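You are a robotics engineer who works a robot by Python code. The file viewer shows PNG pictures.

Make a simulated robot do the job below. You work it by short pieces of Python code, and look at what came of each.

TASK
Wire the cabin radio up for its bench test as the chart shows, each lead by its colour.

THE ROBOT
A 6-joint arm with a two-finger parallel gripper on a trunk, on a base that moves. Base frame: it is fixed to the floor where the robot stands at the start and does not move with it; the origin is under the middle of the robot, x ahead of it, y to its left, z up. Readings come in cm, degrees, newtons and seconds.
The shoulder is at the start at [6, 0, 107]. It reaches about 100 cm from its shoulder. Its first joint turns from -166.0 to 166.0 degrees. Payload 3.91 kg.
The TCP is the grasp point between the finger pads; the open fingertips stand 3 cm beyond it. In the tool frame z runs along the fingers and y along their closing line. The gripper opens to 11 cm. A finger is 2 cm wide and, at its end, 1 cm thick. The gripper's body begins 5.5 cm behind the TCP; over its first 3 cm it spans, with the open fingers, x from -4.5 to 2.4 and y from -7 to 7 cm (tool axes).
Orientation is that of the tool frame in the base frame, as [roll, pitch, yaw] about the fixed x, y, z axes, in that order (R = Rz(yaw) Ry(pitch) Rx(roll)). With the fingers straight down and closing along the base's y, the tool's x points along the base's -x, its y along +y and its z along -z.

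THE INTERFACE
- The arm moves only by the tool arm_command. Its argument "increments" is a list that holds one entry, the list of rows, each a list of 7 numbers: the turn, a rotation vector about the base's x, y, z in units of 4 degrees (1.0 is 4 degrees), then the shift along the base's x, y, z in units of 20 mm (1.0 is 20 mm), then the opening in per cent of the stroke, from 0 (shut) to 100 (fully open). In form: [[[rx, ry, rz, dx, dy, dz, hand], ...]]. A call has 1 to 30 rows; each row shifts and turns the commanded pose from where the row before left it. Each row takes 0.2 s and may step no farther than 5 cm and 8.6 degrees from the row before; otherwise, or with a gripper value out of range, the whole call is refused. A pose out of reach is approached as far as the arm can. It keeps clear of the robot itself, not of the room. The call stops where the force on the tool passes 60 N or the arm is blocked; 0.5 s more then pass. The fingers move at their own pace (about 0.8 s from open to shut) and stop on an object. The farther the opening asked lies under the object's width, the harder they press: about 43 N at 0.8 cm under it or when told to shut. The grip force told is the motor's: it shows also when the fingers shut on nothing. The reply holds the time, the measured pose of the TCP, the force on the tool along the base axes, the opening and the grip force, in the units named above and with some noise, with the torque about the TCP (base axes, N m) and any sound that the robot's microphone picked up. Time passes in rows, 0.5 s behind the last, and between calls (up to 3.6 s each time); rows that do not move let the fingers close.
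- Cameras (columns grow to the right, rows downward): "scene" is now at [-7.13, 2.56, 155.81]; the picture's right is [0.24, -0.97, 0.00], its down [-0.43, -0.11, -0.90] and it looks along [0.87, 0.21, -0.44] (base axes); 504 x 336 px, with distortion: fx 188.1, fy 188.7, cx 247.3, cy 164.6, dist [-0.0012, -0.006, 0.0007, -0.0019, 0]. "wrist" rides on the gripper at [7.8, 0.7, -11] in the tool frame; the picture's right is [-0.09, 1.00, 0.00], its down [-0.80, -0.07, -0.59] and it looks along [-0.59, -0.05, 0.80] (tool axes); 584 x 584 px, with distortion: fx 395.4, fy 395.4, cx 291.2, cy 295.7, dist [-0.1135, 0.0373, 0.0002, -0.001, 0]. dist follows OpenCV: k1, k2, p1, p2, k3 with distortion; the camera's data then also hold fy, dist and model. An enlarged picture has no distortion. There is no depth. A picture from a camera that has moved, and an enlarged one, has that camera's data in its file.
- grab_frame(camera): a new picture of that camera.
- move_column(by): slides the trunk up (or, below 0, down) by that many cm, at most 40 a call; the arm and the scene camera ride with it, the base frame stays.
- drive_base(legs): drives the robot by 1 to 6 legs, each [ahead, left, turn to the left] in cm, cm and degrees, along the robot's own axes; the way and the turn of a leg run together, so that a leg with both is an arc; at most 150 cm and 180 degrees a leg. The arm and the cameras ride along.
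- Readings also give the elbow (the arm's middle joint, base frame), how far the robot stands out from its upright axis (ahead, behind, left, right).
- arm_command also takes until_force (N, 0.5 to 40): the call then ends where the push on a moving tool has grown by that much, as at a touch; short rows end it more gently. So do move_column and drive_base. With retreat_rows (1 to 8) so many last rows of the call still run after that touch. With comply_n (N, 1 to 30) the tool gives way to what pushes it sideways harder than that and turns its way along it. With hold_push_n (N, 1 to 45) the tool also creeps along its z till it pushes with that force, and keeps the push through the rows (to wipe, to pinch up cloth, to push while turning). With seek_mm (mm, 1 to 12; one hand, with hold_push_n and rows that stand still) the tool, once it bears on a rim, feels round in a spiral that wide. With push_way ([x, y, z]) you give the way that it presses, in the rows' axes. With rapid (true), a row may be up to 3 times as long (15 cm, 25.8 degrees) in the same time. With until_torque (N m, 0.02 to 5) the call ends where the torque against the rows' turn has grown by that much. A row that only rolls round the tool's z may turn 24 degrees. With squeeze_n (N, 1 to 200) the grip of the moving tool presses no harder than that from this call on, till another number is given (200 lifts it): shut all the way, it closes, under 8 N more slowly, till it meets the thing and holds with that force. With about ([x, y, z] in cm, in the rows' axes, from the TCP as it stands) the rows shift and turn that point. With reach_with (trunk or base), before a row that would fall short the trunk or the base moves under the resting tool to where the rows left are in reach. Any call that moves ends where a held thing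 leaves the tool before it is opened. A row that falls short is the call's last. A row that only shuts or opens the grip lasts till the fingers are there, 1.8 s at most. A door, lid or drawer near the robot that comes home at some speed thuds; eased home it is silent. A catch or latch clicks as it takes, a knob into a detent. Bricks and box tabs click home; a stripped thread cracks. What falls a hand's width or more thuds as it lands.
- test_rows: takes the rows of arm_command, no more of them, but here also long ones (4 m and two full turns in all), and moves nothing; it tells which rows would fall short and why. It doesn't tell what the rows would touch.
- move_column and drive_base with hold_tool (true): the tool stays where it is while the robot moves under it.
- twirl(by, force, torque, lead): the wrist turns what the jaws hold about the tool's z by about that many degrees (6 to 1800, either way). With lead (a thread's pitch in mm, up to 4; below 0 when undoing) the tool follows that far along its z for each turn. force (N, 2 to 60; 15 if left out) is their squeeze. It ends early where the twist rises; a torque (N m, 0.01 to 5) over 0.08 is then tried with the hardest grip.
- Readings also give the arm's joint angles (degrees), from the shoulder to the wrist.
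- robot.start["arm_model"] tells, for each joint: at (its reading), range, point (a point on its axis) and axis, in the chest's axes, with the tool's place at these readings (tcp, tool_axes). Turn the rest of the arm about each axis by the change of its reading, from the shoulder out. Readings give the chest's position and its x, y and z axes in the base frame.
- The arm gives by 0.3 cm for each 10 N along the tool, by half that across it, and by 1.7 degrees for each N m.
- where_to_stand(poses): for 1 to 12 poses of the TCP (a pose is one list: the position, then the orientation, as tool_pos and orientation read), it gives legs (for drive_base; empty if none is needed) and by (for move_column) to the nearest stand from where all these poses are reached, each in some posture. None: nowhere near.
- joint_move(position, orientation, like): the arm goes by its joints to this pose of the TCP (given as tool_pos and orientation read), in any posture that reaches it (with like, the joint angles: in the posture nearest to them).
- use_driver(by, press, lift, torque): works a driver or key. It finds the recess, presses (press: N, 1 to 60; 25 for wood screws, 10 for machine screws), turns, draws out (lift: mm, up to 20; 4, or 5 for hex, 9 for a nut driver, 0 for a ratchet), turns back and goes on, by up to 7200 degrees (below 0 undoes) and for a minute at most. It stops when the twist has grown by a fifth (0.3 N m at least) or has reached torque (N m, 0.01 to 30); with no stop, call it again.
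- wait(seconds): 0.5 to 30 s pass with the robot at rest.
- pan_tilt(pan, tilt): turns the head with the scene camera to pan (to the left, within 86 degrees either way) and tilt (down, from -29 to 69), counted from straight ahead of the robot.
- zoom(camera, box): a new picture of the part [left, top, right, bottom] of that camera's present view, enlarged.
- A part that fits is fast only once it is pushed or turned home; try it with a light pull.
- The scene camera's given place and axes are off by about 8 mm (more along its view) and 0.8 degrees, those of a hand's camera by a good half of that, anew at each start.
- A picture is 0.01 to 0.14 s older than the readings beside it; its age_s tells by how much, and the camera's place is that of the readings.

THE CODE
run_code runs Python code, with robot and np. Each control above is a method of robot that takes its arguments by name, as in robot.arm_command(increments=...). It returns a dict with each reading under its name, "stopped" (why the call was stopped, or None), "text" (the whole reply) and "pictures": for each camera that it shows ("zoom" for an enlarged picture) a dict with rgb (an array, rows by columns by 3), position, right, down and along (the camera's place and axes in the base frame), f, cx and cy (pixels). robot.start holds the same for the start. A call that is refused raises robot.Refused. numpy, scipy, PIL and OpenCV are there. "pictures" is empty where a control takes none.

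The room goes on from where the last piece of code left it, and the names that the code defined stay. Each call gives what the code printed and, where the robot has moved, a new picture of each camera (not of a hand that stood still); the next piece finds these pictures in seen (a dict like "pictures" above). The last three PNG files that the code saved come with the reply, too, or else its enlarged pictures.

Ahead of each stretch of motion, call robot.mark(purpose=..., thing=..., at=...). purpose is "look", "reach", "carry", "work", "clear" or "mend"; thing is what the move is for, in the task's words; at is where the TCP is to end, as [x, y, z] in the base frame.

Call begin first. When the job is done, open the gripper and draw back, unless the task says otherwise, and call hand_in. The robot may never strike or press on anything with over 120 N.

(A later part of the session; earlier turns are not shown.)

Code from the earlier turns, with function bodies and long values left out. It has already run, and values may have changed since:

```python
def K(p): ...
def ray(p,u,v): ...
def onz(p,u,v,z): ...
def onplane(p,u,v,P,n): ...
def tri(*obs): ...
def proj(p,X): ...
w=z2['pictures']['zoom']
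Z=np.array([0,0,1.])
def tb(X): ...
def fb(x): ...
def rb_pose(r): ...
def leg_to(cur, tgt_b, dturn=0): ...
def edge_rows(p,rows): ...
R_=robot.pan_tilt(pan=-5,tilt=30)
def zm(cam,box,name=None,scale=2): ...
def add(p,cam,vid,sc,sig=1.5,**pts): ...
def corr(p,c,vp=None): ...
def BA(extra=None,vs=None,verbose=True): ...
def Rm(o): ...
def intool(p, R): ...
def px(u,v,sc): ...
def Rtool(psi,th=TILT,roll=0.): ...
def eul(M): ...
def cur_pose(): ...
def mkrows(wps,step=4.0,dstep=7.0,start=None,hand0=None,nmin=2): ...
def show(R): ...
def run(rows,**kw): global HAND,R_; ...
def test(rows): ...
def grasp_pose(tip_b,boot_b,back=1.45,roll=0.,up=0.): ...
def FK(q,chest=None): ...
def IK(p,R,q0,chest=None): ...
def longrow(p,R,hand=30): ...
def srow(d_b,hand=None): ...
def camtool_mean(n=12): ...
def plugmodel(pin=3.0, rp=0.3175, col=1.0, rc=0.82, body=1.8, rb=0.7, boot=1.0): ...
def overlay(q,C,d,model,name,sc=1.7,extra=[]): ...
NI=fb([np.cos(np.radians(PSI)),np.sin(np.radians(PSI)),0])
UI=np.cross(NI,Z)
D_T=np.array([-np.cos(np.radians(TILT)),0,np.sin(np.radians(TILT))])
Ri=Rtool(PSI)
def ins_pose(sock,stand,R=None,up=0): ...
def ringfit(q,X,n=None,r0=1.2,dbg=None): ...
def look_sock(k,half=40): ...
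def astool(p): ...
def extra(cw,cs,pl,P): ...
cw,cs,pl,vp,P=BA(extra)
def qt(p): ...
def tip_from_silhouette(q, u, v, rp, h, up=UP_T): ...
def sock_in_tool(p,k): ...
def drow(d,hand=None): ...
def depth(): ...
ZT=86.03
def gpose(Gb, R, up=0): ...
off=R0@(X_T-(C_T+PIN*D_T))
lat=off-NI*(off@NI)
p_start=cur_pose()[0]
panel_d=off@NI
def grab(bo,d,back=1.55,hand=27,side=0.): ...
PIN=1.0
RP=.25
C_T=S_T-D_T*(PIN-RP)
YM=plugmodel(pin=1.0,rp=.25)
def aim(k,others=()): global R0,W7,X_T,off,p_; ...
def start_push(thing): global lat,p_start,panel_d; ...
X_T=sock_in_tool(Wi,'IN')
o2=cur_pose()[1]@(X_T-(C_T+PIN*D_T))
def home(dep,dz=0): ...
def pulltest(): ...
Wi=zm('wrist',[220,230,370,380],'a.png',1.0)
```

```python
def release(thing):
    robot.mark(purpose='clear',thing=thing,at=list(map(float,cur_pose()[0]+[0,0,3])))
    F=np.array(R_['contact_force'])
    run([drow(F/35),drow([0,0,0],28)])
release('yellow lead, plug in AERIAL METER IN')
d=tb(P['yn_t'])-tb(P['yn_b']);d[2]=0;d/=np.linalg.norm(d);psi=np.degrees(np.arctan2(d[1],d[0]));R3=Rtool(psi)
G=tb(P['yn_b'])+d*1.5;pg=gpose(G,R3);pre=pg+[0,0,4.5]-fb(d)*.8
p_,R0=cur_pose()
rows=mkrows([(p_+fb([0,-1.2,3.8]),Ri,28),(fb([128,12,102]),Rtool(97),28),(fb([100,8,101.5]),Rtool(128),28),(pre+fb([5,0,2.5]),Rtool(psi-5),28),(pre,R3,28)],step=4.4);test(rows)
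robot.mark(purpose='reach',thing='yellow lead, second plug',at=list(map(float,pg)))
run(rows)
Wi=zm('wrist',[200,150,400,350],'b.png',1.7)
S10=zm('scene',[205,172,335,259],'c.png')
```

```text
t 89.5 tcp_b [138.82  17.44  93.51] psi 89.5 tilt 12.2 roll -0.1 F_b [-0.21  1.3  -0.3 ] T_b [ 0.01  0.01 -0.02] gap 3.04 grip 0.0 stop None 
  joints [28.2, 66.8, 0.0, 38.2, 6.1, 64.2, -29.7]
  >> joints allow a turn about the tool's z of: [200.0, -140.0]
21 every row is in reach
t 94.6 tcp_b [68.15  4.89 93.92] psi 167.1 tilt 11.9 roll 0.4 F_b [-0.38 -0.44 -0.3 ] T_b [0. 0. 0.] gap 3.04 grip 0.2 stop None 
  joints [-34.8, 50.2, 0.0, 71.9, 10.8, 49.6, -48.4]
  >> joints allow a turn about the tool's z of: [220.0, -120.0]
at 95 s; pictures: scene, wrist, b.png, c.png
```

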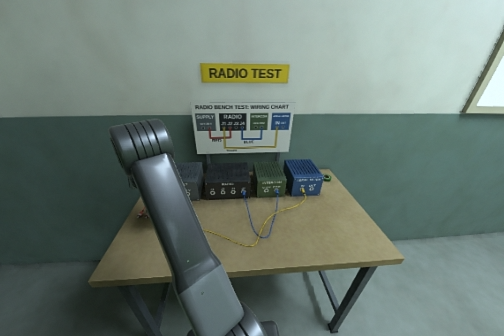

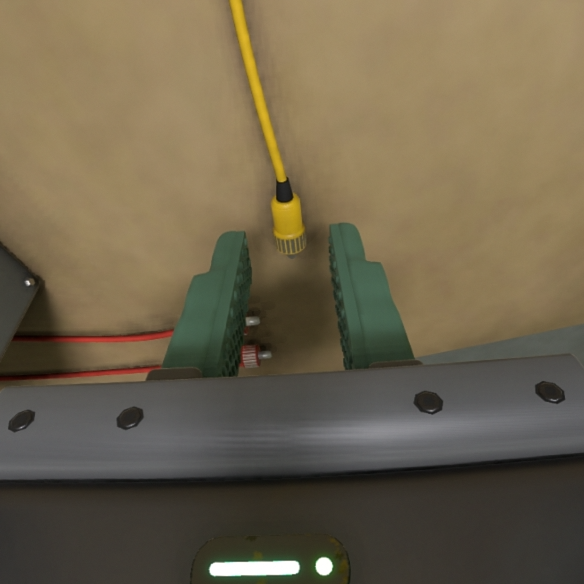

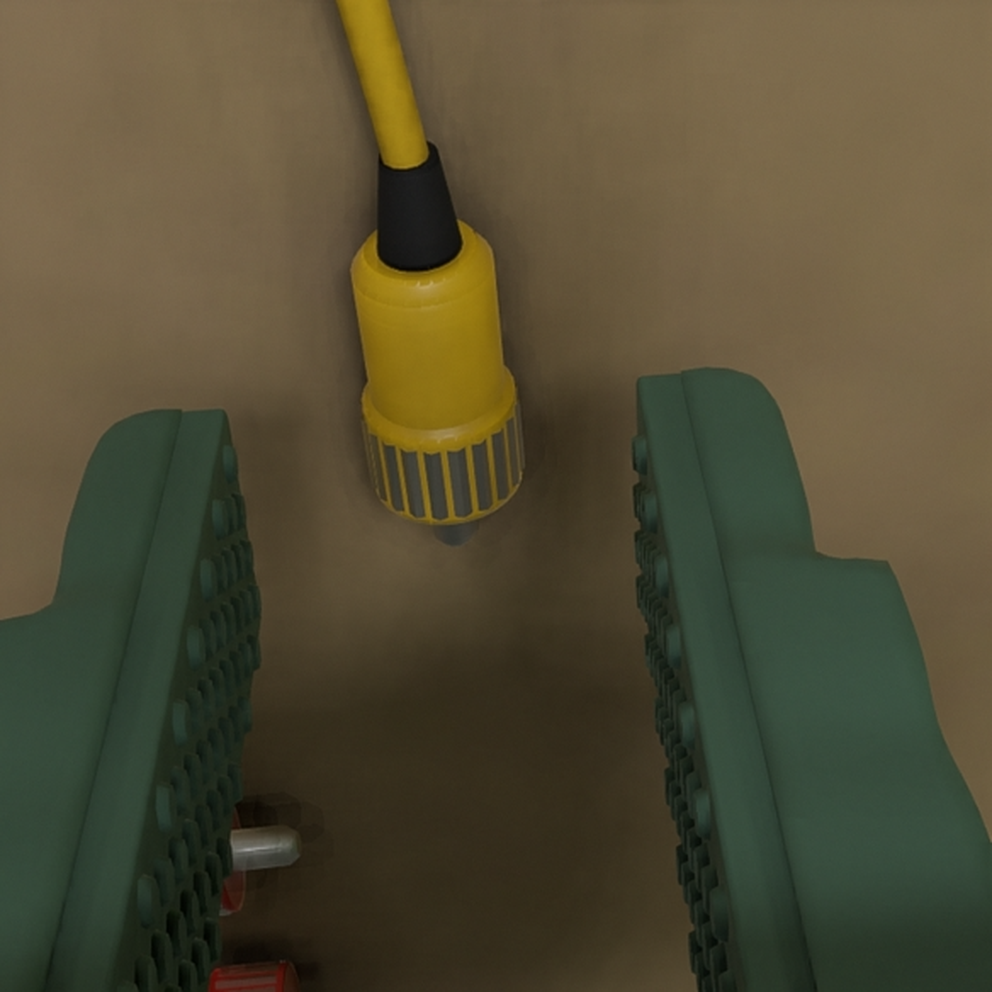

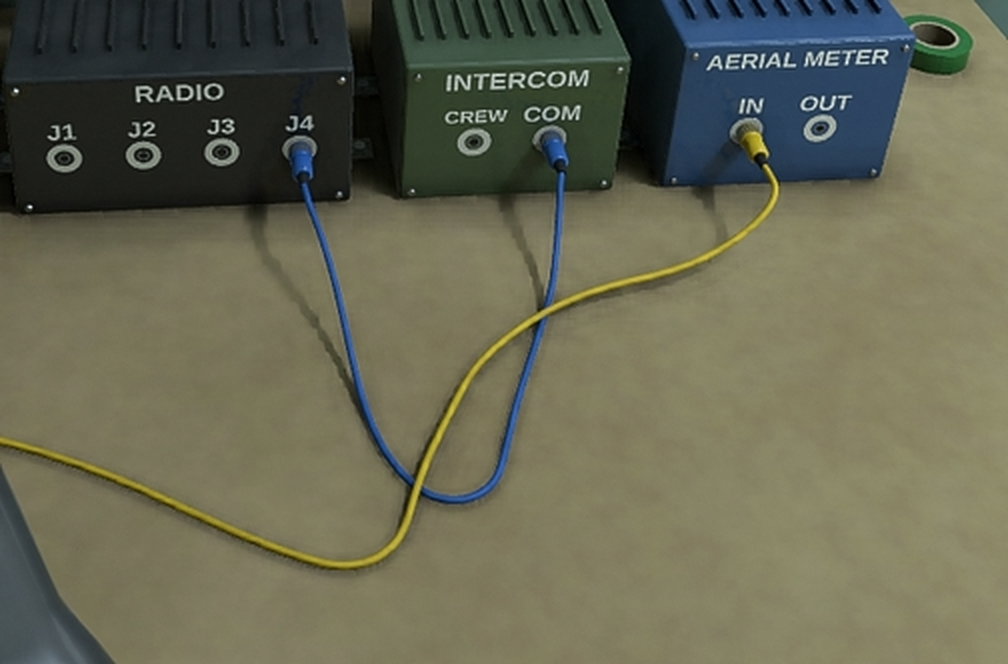

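```python
q=corr(Wi,cw);h=ZT+.83
bo=tb(onz(q,*px(408,154,1.7),h));sp=tb(onz(q,*px(455,523,1.7),h));print(bo,sp,np.linalg.norm(sp-bo),np.degrees(np.arctan2(*(sp-bo)[1::-1])))
grab(bo,sp-bo)
Wi=zm('wrist',[220,210,370,360],'a.png',1.7)
```

```text
[68.16  4.85 86.86] [63.67  5.82 86.86] 4.590448501594807 167.85043950797348
t 96.1 tcp_b [67.13  5.1  89.36] psi 168.0 tilt 11.8 roll -0.1 F_b [-1.33 -0.11 -0.6 ] T_b [-0.03  0.02  0.01] gap 3.04 grip 0.0 stop None 
  joints [-35.4, 54.9, 0.0, 71.3, 11.1, 45.4, -49.6]
  >> joints allow a turn about the tool's z of: [220.0, -120.0]
t 97.9 tcp_b [67.06  5.18 89.27] psi 168.0 tilt 11.8 roll -0.1 F_b [ 0.92  0.72 -0.3 ] T_b [ 0.01  0.   -0.02] gap 3.04 grip 0.1 stop None 
  joints [-35.4, 55.1, 0.0, 71.1, 11.1, 45.4, -49.6]
  >> joints allow a turn about the tool's z of: [220.0, -120.0]
  >> a touch in row 5; it went on from row 11
lowest corner [67.42  5.11 86.13]
t 98.7 tcp_b [67.08  5.17 89.27] psi 168.0 tilt 11.8 roll -0.1 F_b [-0.18  0.89  0.2 ] T_b [-0.02  0.    0.04] gap 1.43 grip 43.3 stop None 
  joints [-35.5, 55.1, 0.0, 71.1, 11.1, 45.5, -49.5]
  >> mean force: [-0.12, 0.1, 0.01]
  >> joints allow a turn about the tool's z of: [220.0, -120.0]
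at 99 s; pictures: scene, wrist, a.png
```

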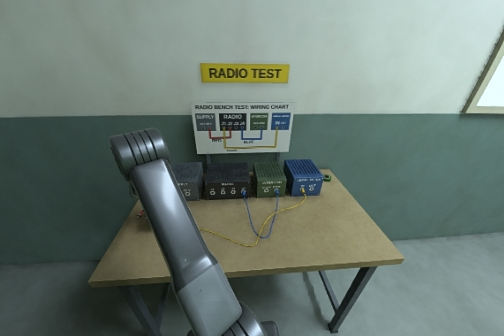

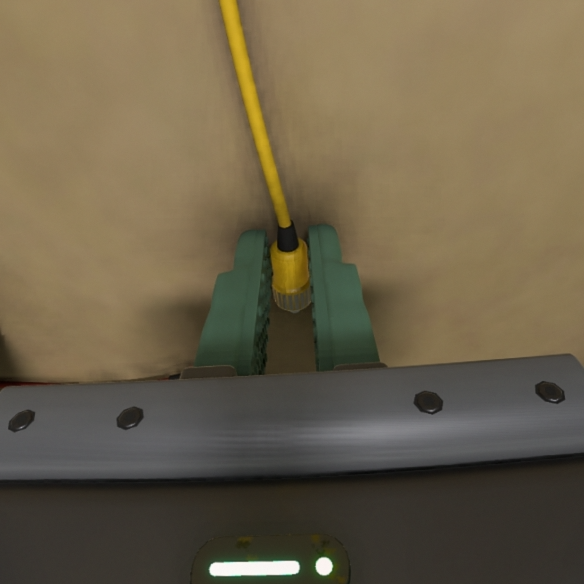

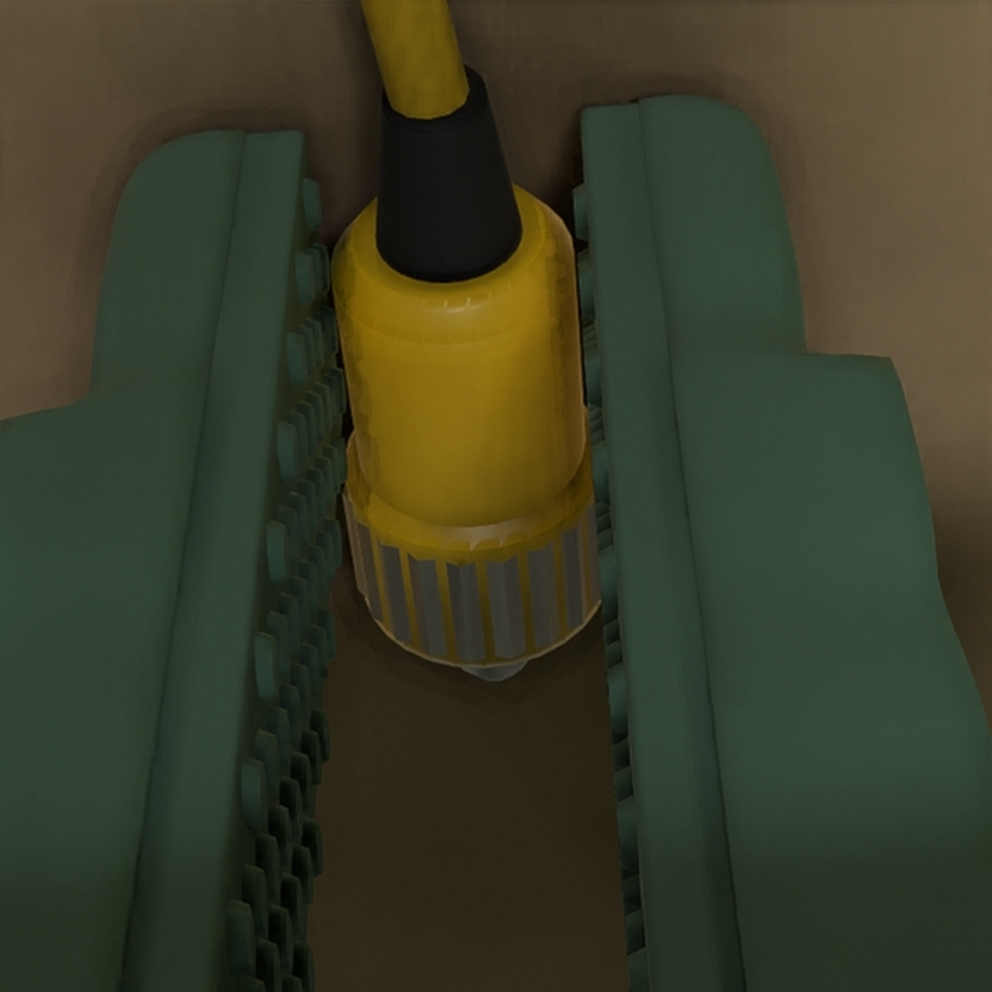

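```python
S_T=tip_from_silhouette(qt(Wi),*px(494,682,1.7),RP,.77);C_T=S_T-D_T*(PIN-RP);print(C_T)
p_,R0=cur_pose()
pt=ins_pose(P['J1'],1.0,up=0);print(tb(pt))
rows=mkrows([(p_+fb([.7,1.0,3.5]),Rtool(160),0),(fb([78,11,96.5]),Rtool(118),0),(pt+fb([-1,-2.0,.6]),Rtool(92),0),(pt,Ri,0)],step=2.8,dstep=6.5);test(rows)
robot.mark(purpose='carry',thing='yellow lead, second plug to RADIO J1',at=list(map(float,ins_pose(P['J1'],-PIN))))
run(rows)
aim('J1',['J2'])
```

```text
[-2.2  -0.01  2.89]
[90.03 16.09 93.64]
15 every row is in reach
t 102.8 tcp_b [90.04 15.99 93.38] psi 89.7 tilt 12.0 roll -0.1 F_b [ 0.76  0.56 -0.9 ] T_b [ 0.02 -0.    0.01] gap 1.43 grip 42.8 stop None 
  joints [-15.7, 52.3, 0.0, 71.3, -4.8, 44.9, 19.3]
  >> joints allow a turn about the tool's z of: [150.0, -190.0]
J2 [95.48 20.81 91.44] r 1.187 74 d [-0.08  0.    0.18]
J1 seen at [90.05 20.99 91.33] r 1.189 60
tip->hole (u,n,z) [-0.    1.23  0.11]
at 103 s; pictures: scene, wrist, a.png
```

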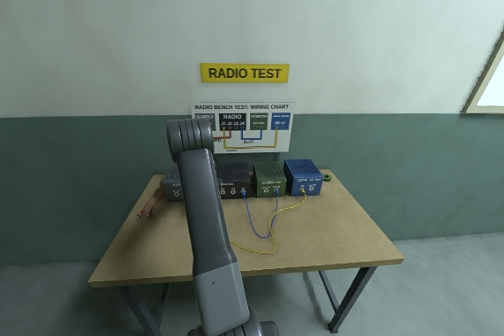

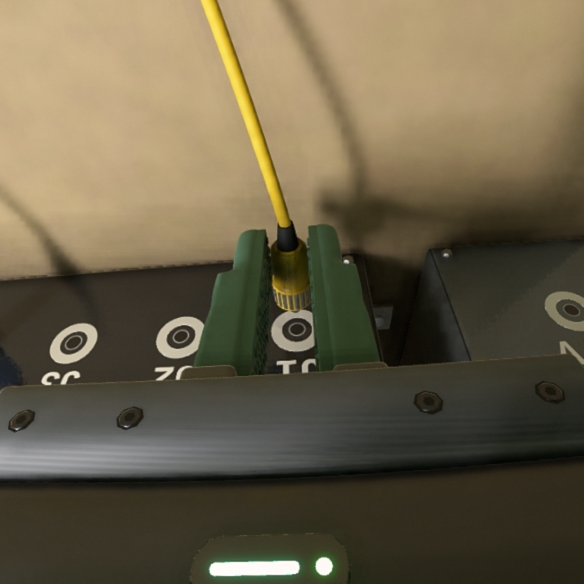

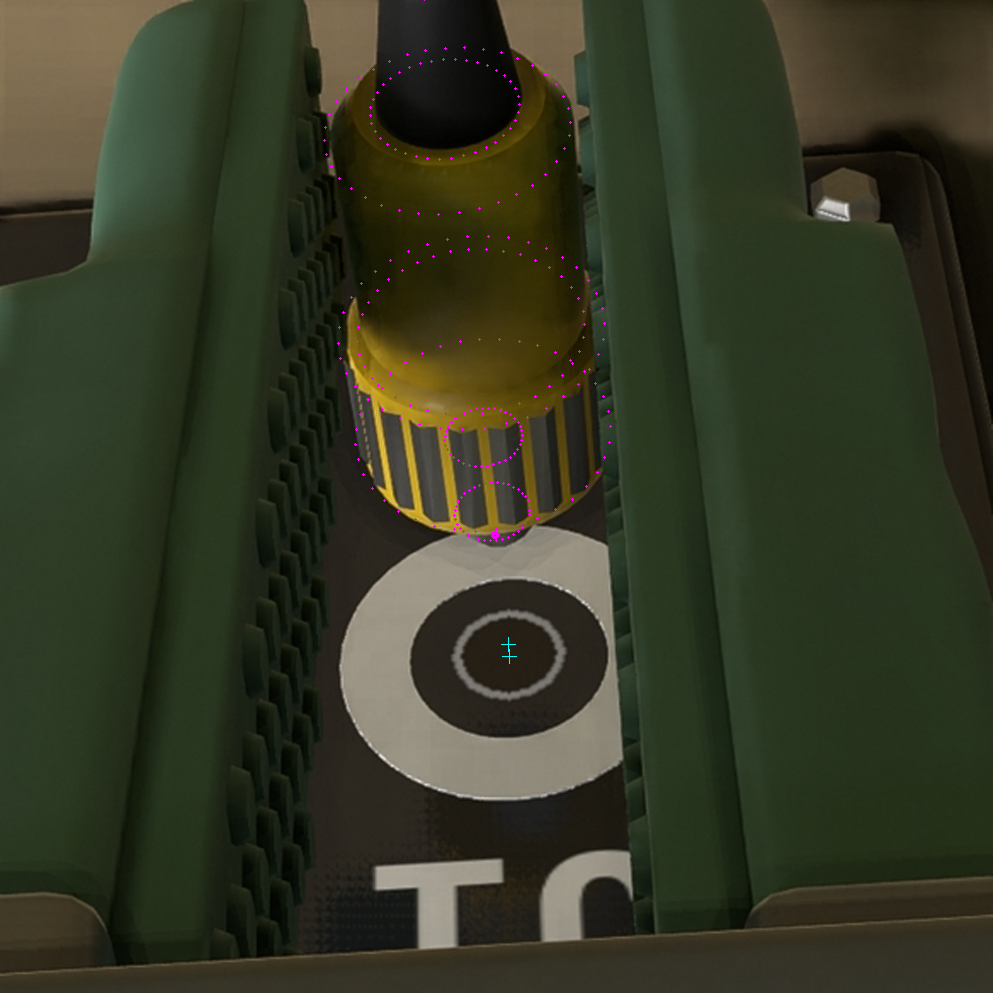

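```python
def check(k):
    global Wi,X_T
    Wi=zm('wrist',[220,230,370,380]);X_T=sock_in_tool(Wi,k);o2=cur_pose()[1]@(X_T-(C_T+PIN*D_T));o2=np.array([o2@UI,o2@NI,o2[2]]);print('tip->hole',o2)
    overlay(qt(Wi),C_T,D_T,YM,'a.png',extra=[X_T]);return o2
start_push('yellow lead, push plug into RADIO J1')
o2=check('J1')
if -o2[1]>.28 and abs(o2[0])<.15 and abs(o2[2])<.2:
    home(-o2[1],o2[2]*.3)
    Wi=zm('wrist',[220,230,370,380],'b.png',1.5)
```

```text
t 105.5 tcp_b [89.94 17.64 93.58] psi 89.5 tilt 12.1 roll -0.6 F_b [ 2.11  1.94 -1.2 ] T_b [ 0.01 -0.05 -0.07] gap 1.43 grip 43.5 stop stopped in row 11: the force on the tool changed by as much as was asked; the commanded pose now lies on the row's line, as far along as the tool got 
  joints [-15.4, 53.9, 0.0, 67.9, -5.2, 46.8, 19.4]
  >> joints allow a turn about the tool's z of: [150.0, -190.0]
  >> stopped in row 11: the force on the tool changed by as much as was asked; the commanded pose now lies on the row's line, as far along as the tool got
depth 0.421123057176616
J1 seen at [89.97 21.   91.27] r 1.187 32
tip->hole [-0.01 -0.27 -0.1 ]
at 106 s; pictures: scene, wrist, a.png
```

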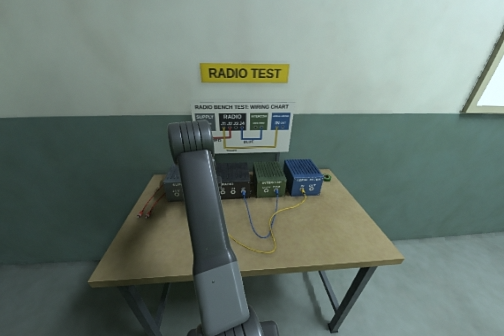

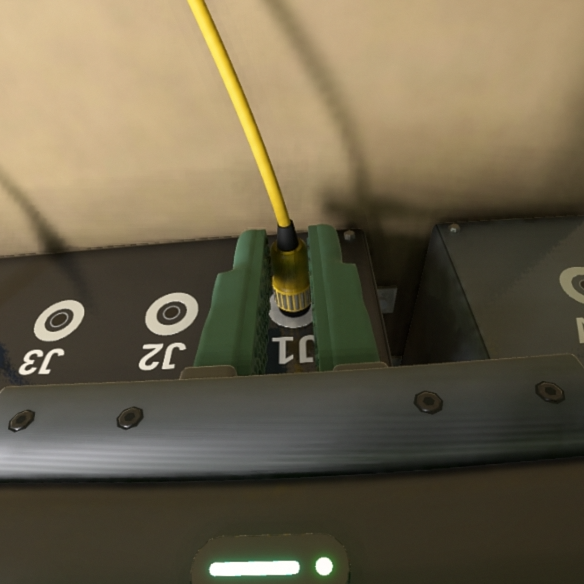

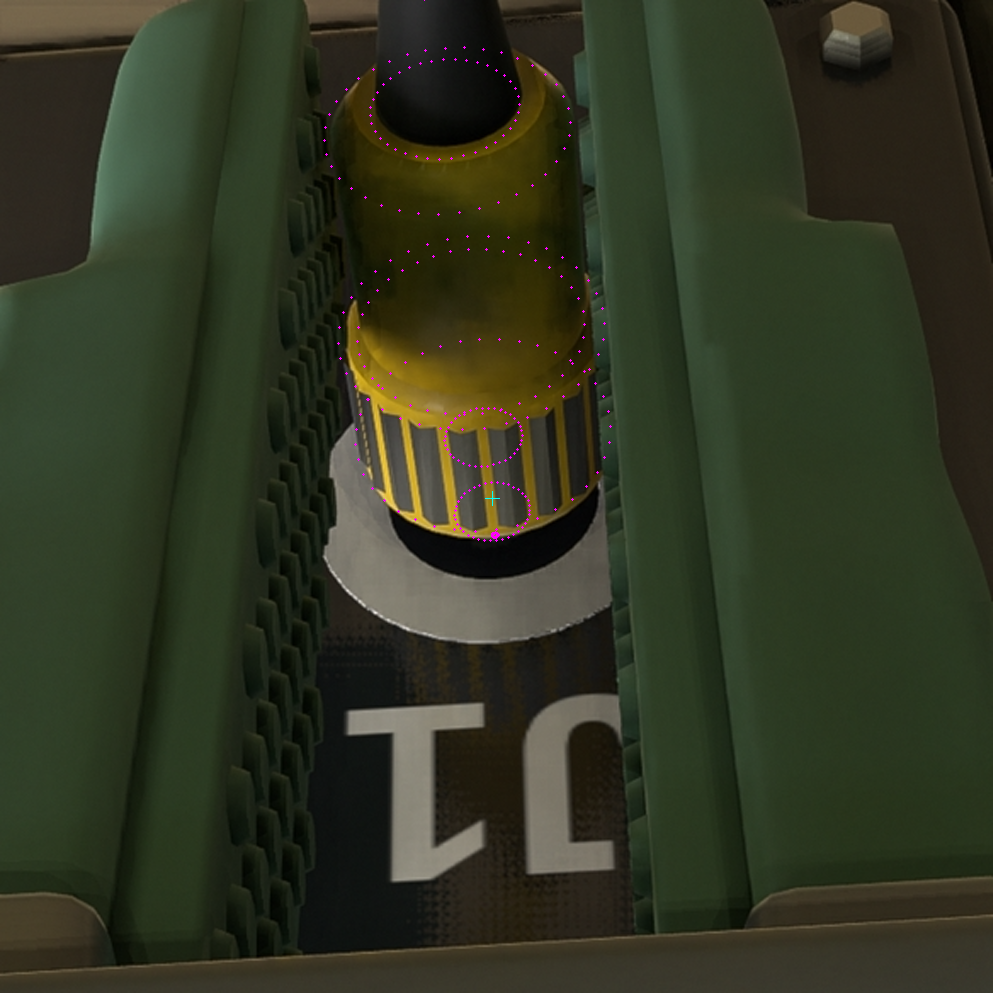

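```python
home(.45,0)
Wi=zm('wrist',[220,230,370,380],'b.png',1.5)
S13=zm('scene',[120,160,204,226],'c.png')
```

```text
t 107.7 tcp_b [90.07 18.14 93.73] psi 89.4 tilt 11.2 roll -0.5 F_b [  2.09 -12.99   0.2 ] T_b [-0.32 -0.06 -0.03] gap 1.43 grip 43.2 stop None 
  joints [-15.2, 54.9, 0.0, 65.5, -4.7, 49.0, 18.7]
  >> joints allow a turn about the tool's z of: [150.0, -190.0]
  >> heard: snap
depth 0.9265645370308881
at 108 s; pictures: scene, wrist, b.png, c.png
```

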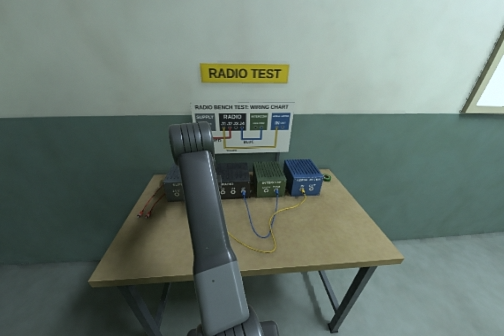

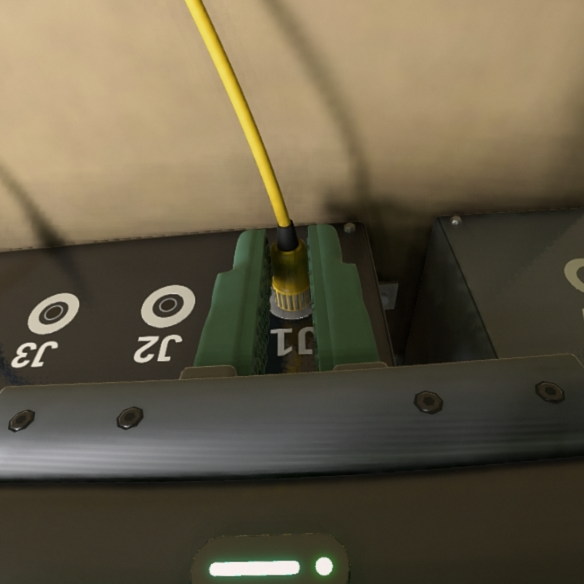

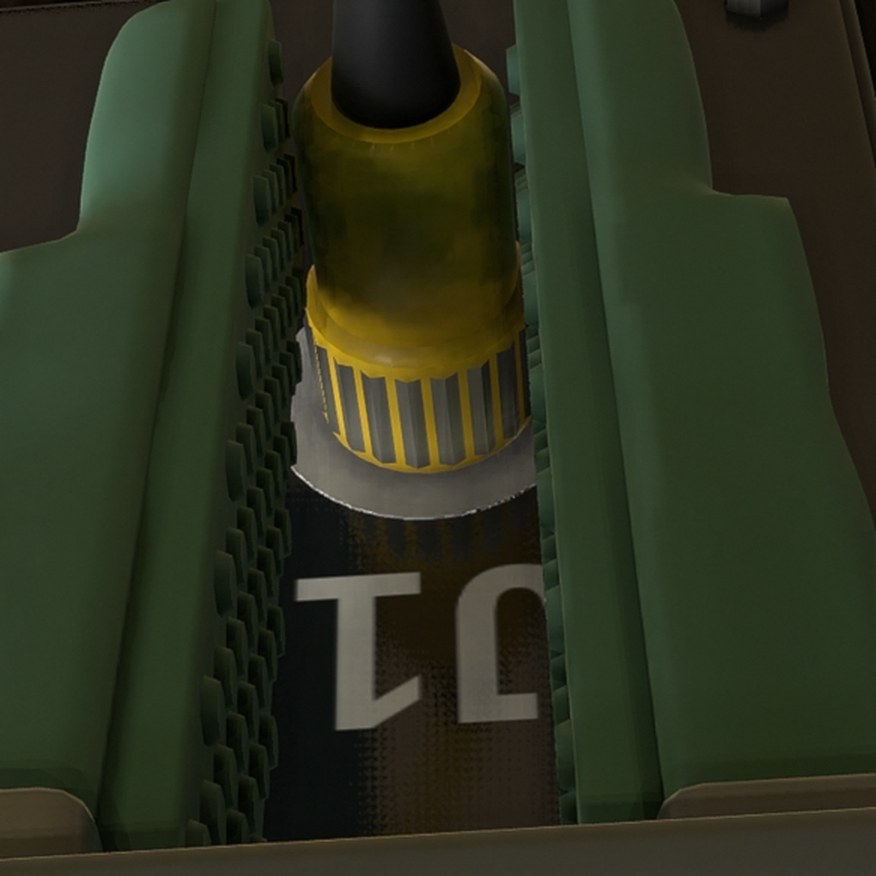

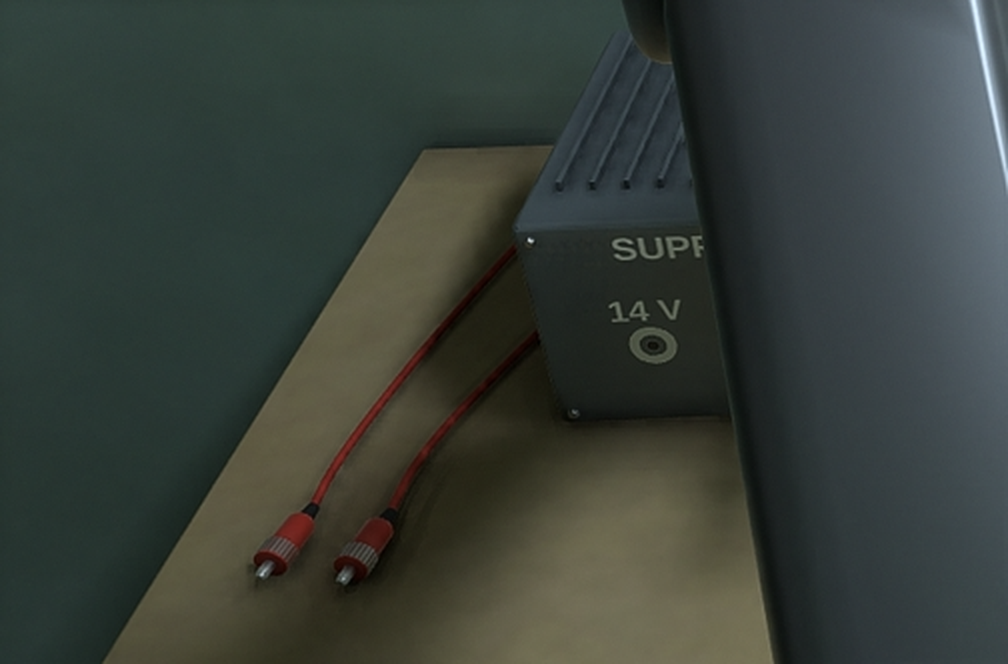

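```python
cp,ca=np.array(R_['chest position']),np.array(R_['chest axes']).T
print(tb(cp))
for ub,nb in [(60,-51),(56,-50.5),(52,-50)]:
    ch=(fb([ub,nb,cp[2]]),ca)
    out=[]
    for ps_ in (272,277,282):
        R=Rtool(ps_);q,e=IK(gpose([59.4,12.8],R),R,[0,55,0,65,0,70,165],ch);out.append(round(q[6],1))
    print(ub,nb,'j6 inner',out,q)
    for k in ('V28','J2'):
        q,e=IK(ins_pose(P[k],-1),Ri,[20,55,0,60,0,50,-20],ch);print('  ',k,q,round(e,2))
# red lead shape from the first wrist pictures
q=corr(w,cw)
print([tb(onz(q,*uv,86.25)).round(1).tolist() for uv in [(200,250),(330,285),(420,312),(470,340),(492,370),(470,392),(430,386),(380,365),(310,328)]])
```

```text
[ 99.84 -52.43 107.02]
60 -51 j6 inner [np.float64(184.3), np.float64(180.1), np.float64(176.0)] [ -7.27  59.81   0.    63.22  -1.04  68.93 175.99]
   V28 [ 10.18  54.68   0.    64.69   2.61  48.81 -11.17] 0.0
   J2 [ 25.88  63.3    0.    45.75   5.85  60.18 -27.78] 0.0
56 -50.5 j6 inner [np.float64(181.0), np.float64(176.9), np.float64(172.7)] [ -3.64  59.34   0.    64.45  -1.86  68.1  172.74]
   V28 [ 13.94  55.47   0.    62.82   3.56  50.06 -15.42] 0.0
   J2 [ 29.02  65.7    0.    40.57   6.34  63.27 -30.82] 0.0
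52 -50 j6 inner [np.float64(177.7), np.float64(173.6), np.float64(169.4)] [  0.07  59.13   0.    65.08  -2.69  67.56 169.45]
   V28 [ 17.62  56.55   0.    60.35   4.42  51.67 -19.48] 0.0
   J2 [ 32.01  68.6    0.    34.31   6.74  66.94 -33.57] 0.0
[[55.9, 18.8, 86.2], [57.1, 29.2, 86.2], [58.3, 36.8, 86.2], [60.4, 41.4, 86.2], [63.5, 43.9, 86.2], [66.7, 42.4, 86.2], [66.8, 38.7, 86.2], [65.2, 33.9, 86.2], [62.2, 27.6, 86.2]]
at 108 s; pictures: none, as the robot has not moved
```

```python
f_=pulltest();print(f_)
Wi=zm('wrist',[220,230,370,380],'a.png',1.0)
if f_>0:
    release('yellow lead, plug in RADIO J1')
    p_,R0=cur_pose()
    rows=mkrows([(p_+fb([0,-1.2,3.8]),Ri,28),(fb([95,10,103]),Rtool(50),28),(fb([99,5,106]),Rtool(5),28)],step=3.5);test(rows)
    robot.mark(purpose='reach',thing='red lead, first plug',at=list(map(float,gpose([59.4,12.8],Rtool(282)))))
    run(rows)
    cur=rb_pose(R_);L=leg_to(cur,(51.5,-50.5));print(L)
    R_=robot.drive_base(legs=[L]);show(R_);print(tb([*rb_pose(R_)[:2],0]),rb_pose(R_)[2])
```

```text
t 108.6 tcp_b [90.08 18.1  93.68] psi 89.5 tilt 12.0 roll -0.5 F_b [ 1.06  2.24 -0.7 ] T_b [-0.02 -0.02 -0.06] gap 1.43 grip 42.9 stop None 
  joints [-15.3, 54.3, 0.0, 66.8, -5.1, 47.5, 19.1]
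  >> mean force: [2.31, 0.86, -1.21]
  >> joints allow a turn about the tool's z of: [150.0, -190.0]
2.2353761772426606
t 109.7 tcp_b [90.15 18.   93.72] psi 89.4 tilt 12.0 roll 0.0 F_b [-0.16 -0.16  0.1 ] T_b [ 0.04 -0.01  0.01] gap 3.03 grip 0.1 stop None 
  joints [-15.1, 54.2, 0.0, 66.9, -4.4, 47.3, 18.6]
  >> joints allow a turn about the tool's z of: [150.0, -190.0]
16 every row is in reach
t 113.2 tcp_b [ 98.83   5.   105.92] psi 5.3 tilt 12.2 roll -0.3 F_b [-0.7  -0.44 -0.6 ] T_b [-0.01  0.03  0.02] gap 3.03 grip 0.0 stop None 
  joints [-12.7, 34.6, 0.0, 81.9, -13.2, 65.8, 103.3]
  >> joints allow a turn about the tool's z of: [70.0, -270.0]
[2.2870107081896656, 48.37009229626109, 0.0]
t 116.1 tcp_b [ 50.53   7.09 105.91] psi 5.3 tilt 12.2 roll -0.3 F_b [ 0.5  -0.26  0.2 ] T_b [ 0.01 -0.02  0.  ] gap 3.03 grip 0.1 stop None 
  joints [-12.7, 34.6, 0.0, 82.0, -13.3, 65.7, 103.3]
[ 51.58 -50.12   0.  ] 72.5
at 116 s; pictures: scene, wrist, a.png
```

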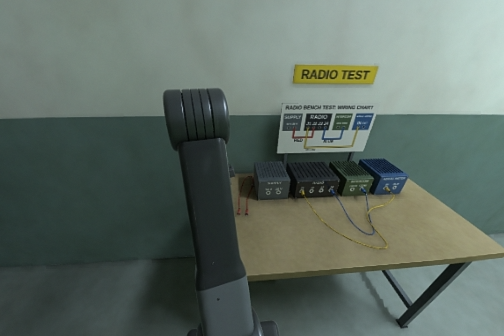

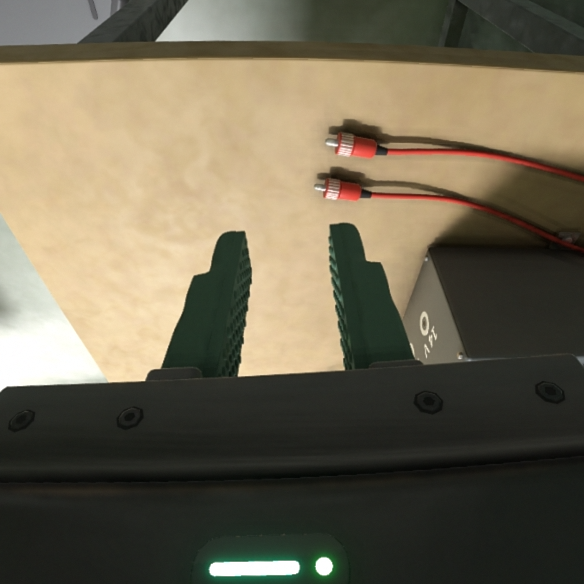

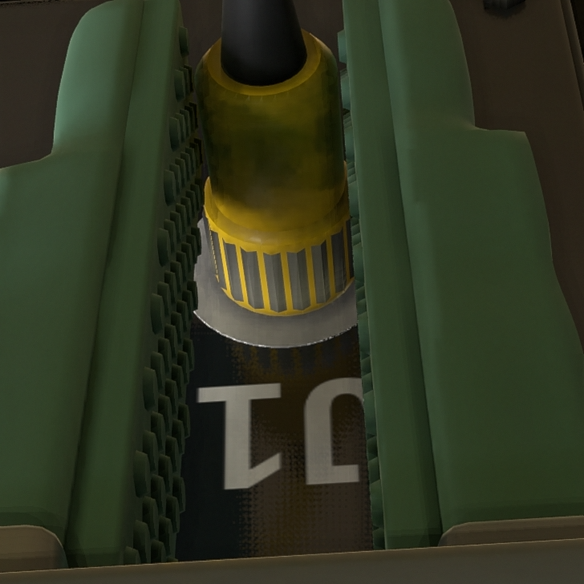

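```python
W14=zm('wrist',[300,60,584,344],'a.png',1.7)
S14=zm('scene',[222,155,318,219],'b.png')
S14b=zm('scene',[285,170,410,253],'c.png')
```

```text
at 116 s; pictures: a.png, b.png, c.png
```

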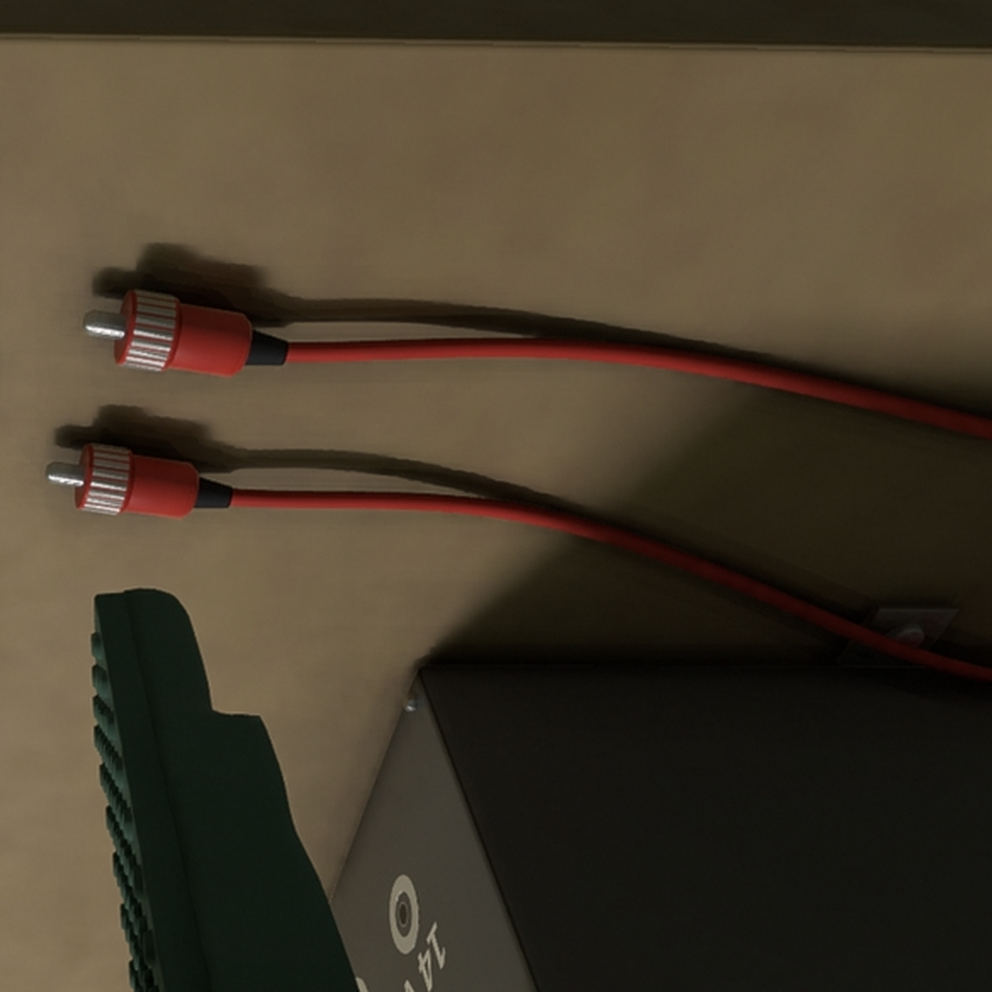

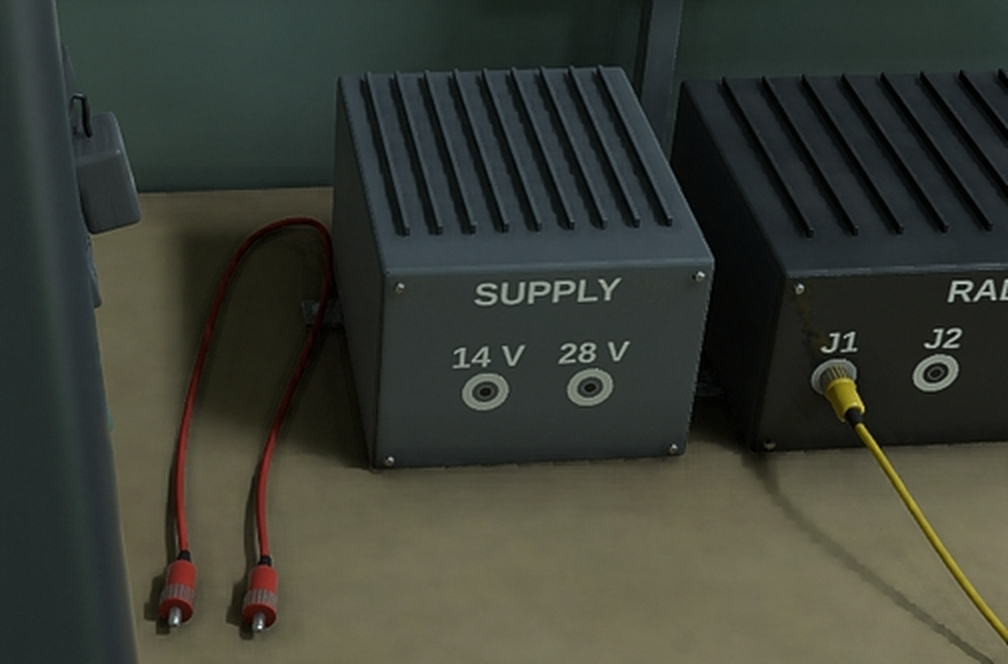

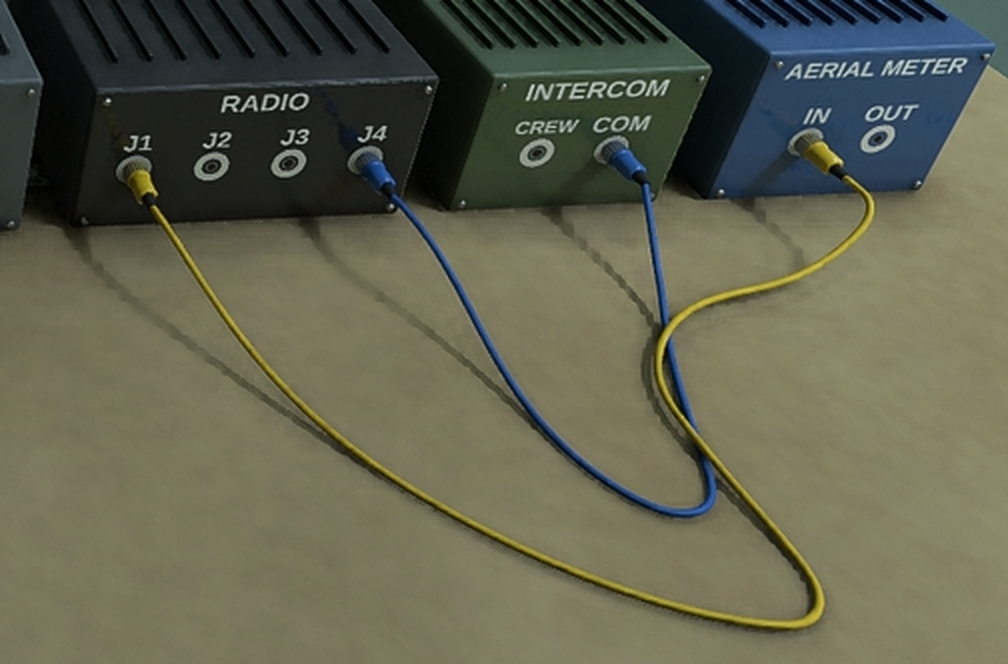

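```python
q=corr(W14,cw);h=ZT+.8
bo=tb(onz(q,*px(232,497,1.7),h));tp=tb(onz(q,*px(47,473,1.7),h));d=(tp-bo)/np.linalg.norm(tp-bo);print(bo,tp,np.degrees(np.arctan2(d[1],d[0]))%360)
print('outer',tb(onz(q,*px(287,352,1.7),h)),tb(onz(q,*px(83,321,1.7),h)),'edge',tb(onz(q,*px(300,36,1.7),ZT)),'screw',tb(onz(q,*px(411,703,1.7),86.9)))
R4=Rtool(282);pg=gpose(bo+d*1.55,R4);pre=pg+[0,0,4.0]
print(IK(pg,R4,[0,55,0,65,0,70,165]),IK(pre,R4,[0,55,0,65,0,70,165]))
rows=mkrows([(pre+fb([-1.5,-1.2,3.5]),Rtool(300),28),(pre,R4,28)],step=3);test(rows)
for k in ('V28','J2'): print(k,robot.test_rows(increments=[longrow(ins_pose(P[k],-1.5),Ri)])['text'])
```

```text
[59.67 14.4  86.83] [58.97  9.57 86.83] 261.7494920626163
outer [55.69 15.03 86.83] [54.96 10.17 86.83] edge [49.36 14.16 86.03] screw [66.88 21.03 86.9 ]
(array([  0.44,  59.47,   0.  ,  64.22,  -2.8 ,  68.01, 169.09]), np.float64(1.4601320592162808e-09)) (array([  0.44,  56.06,   0.  ,  63.58,  -2.72,  72.07, 168.89]), np.float64(8.62325190092815e-11))
14 every row is in reach
V28 every row is in reach
J2 every row is in reach
at 116 s; pictures: scene, wrist
```

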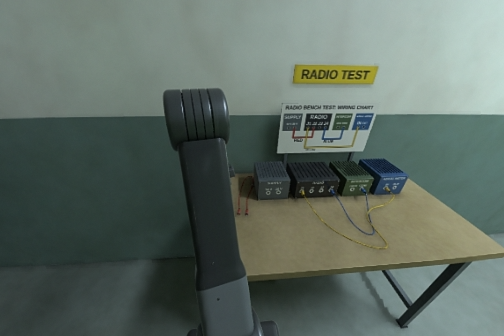

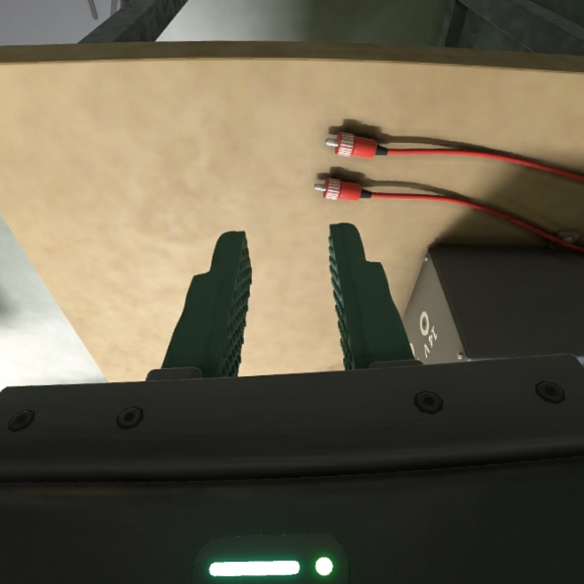

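```python
run(rows)
Wi=zm('wrist',[190,150,390,350],'a.png',1.7)
```

```text
t 119.3 tcp_b [59.25 13.49 93.05] psi 282.1 tilt 12.1 roll 0.1 F_b [ 0.2  -1.93  0.3 ] T_b [ 0.02  0.02 -0.04] gap 3.03 grip 0.0 stop None 
  joints [0.7, 56.1, 0.0, 63.7, -2.8, 72.0, 168.6]
  >> joints allow a turn about the tool's z of: [0.0, -340.0]
at 119 s; pictures: scene, wrist, a.png
```

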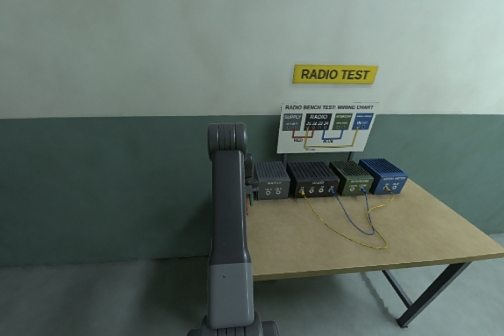

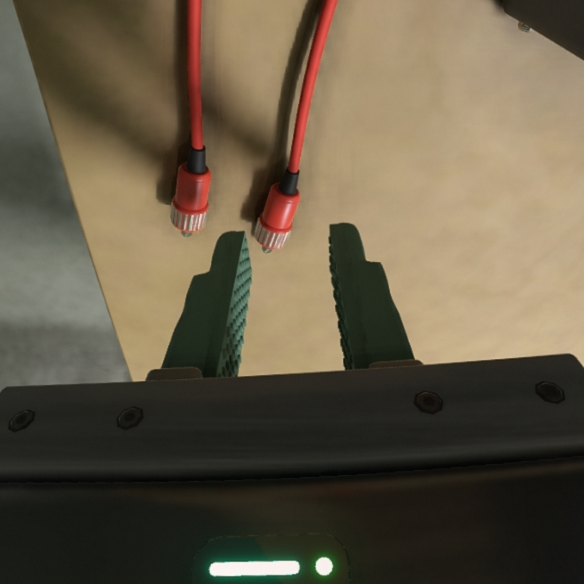

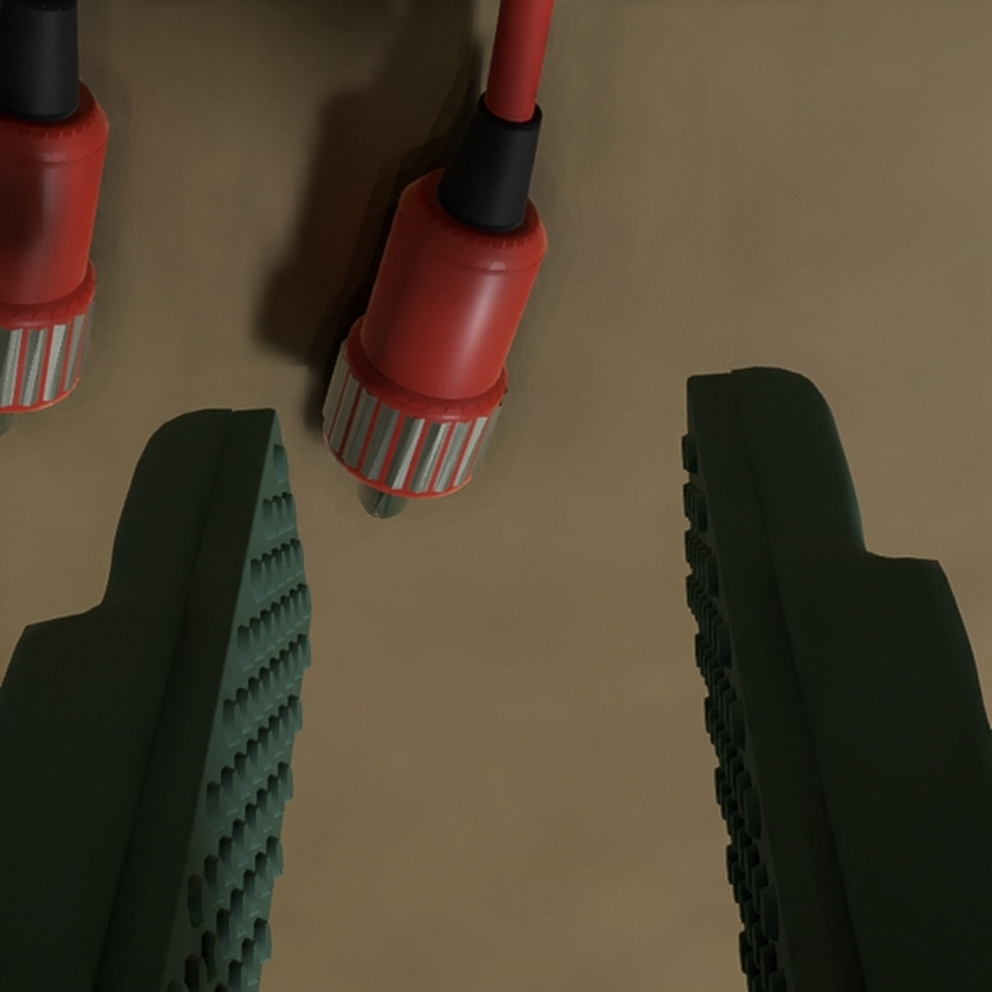

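```python
q=corr(Wi,cw)
bo=tb(onz(q,*px(511,110,1.7),h));sp=tb(onz(q,*px(383,496,1.7),h));d=(sp-bo)/np.linalg.norm(sp-bo);print(bo,sp,np.linalg.norm(sp-bo),np.degrees(np.arctan2(d[1],d[0]))%360)
def grab2(bo,d,psi,back=1.55,side=0.,hand=27):
    R=Rtool(psi);f=np.array([np.cos(np.radians(psi)),np.sin(np.radians(psi)),0])
    pg=gpose(bo+d*back+np.cross(Z,f)*side,R)
    run(mkrows([(pg+[0,0,2.0],R,hand),(pg+[0,0,.45],R,hand)],step=1.8))
    if R_['stopped']: return
    run([srow([0,0,-.09])]*11+[srow([0,0,.06])],until_force=3,retreat_rows=1)
    p_,R0=cur_pose();low=tb(p_+R0@[1,0,3]);print('lowest corner',low)
    if low[2]<ZT+.3: run([srow([0,0,0],22),srow([0,0,0],17),srow([0,0,0],12),srow([0,0,0],0)])
grab2(bo,d,282,side=-.1)
Wi=zm('wrist',[220,210,370,360],'a.png',1.7)
```

```text
[59.63 14.43 86.83] [58.91  9.9  86.83] 4.586051008922597 260.90420836658296
t 120.4 tcp_b [59.24 13.28 89.78] psi 282.2 tilt 12.1 roll 0.1 F_b [-0.79 -0.47  1.3 ] T_b [-0.03  0.01 -0.01] gap 3.03 grip 0.2 stop None 
  joints [0.5, 58.7, 0.0, 64.5, -2.9, 68.5, 168.9]
  >> joints allow a turn about the tool's z of: [0.0, -340.0]
t 123.4 tcp_b [59.35 13.24 89.2 ] psi 282.2 tilt 12.1 roll 0.1 F_b [ 0.03 -0.41 -0.6 ] T_b [0. 0. 0.] gap 3.03 grip 0.1 stop None 
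  joints [0.6, 59.3, 0.0, 64.5, -2.9, 67.9, 168.8]
  >> joints allow a turn about the tool's z of: [0.0, -340.0]
  >> a touch in row 10; it went on from row 12
lowest corner [59.28 13.59 86.06]
t 125.0 tcp_b [59.39 13.39 89.32] psi 282.0 tilt 12.1 roll 0.1 F_b [-0.73 -0.66  0.2 ] T_b [-0.02 -0.01  0.  ] gap 1.47 grip 39.5 stop None 
  joints [0.7, 59.3, 0.0, 64.5, -2.9, 68.0, 168.9]
  >> mean force: [0.12, 0.11, -0.02]
  >> joints allow a turn about the tool's z of: [0.0, -340.0]
at 125 s; pictures: scene, wrist, a.png
```

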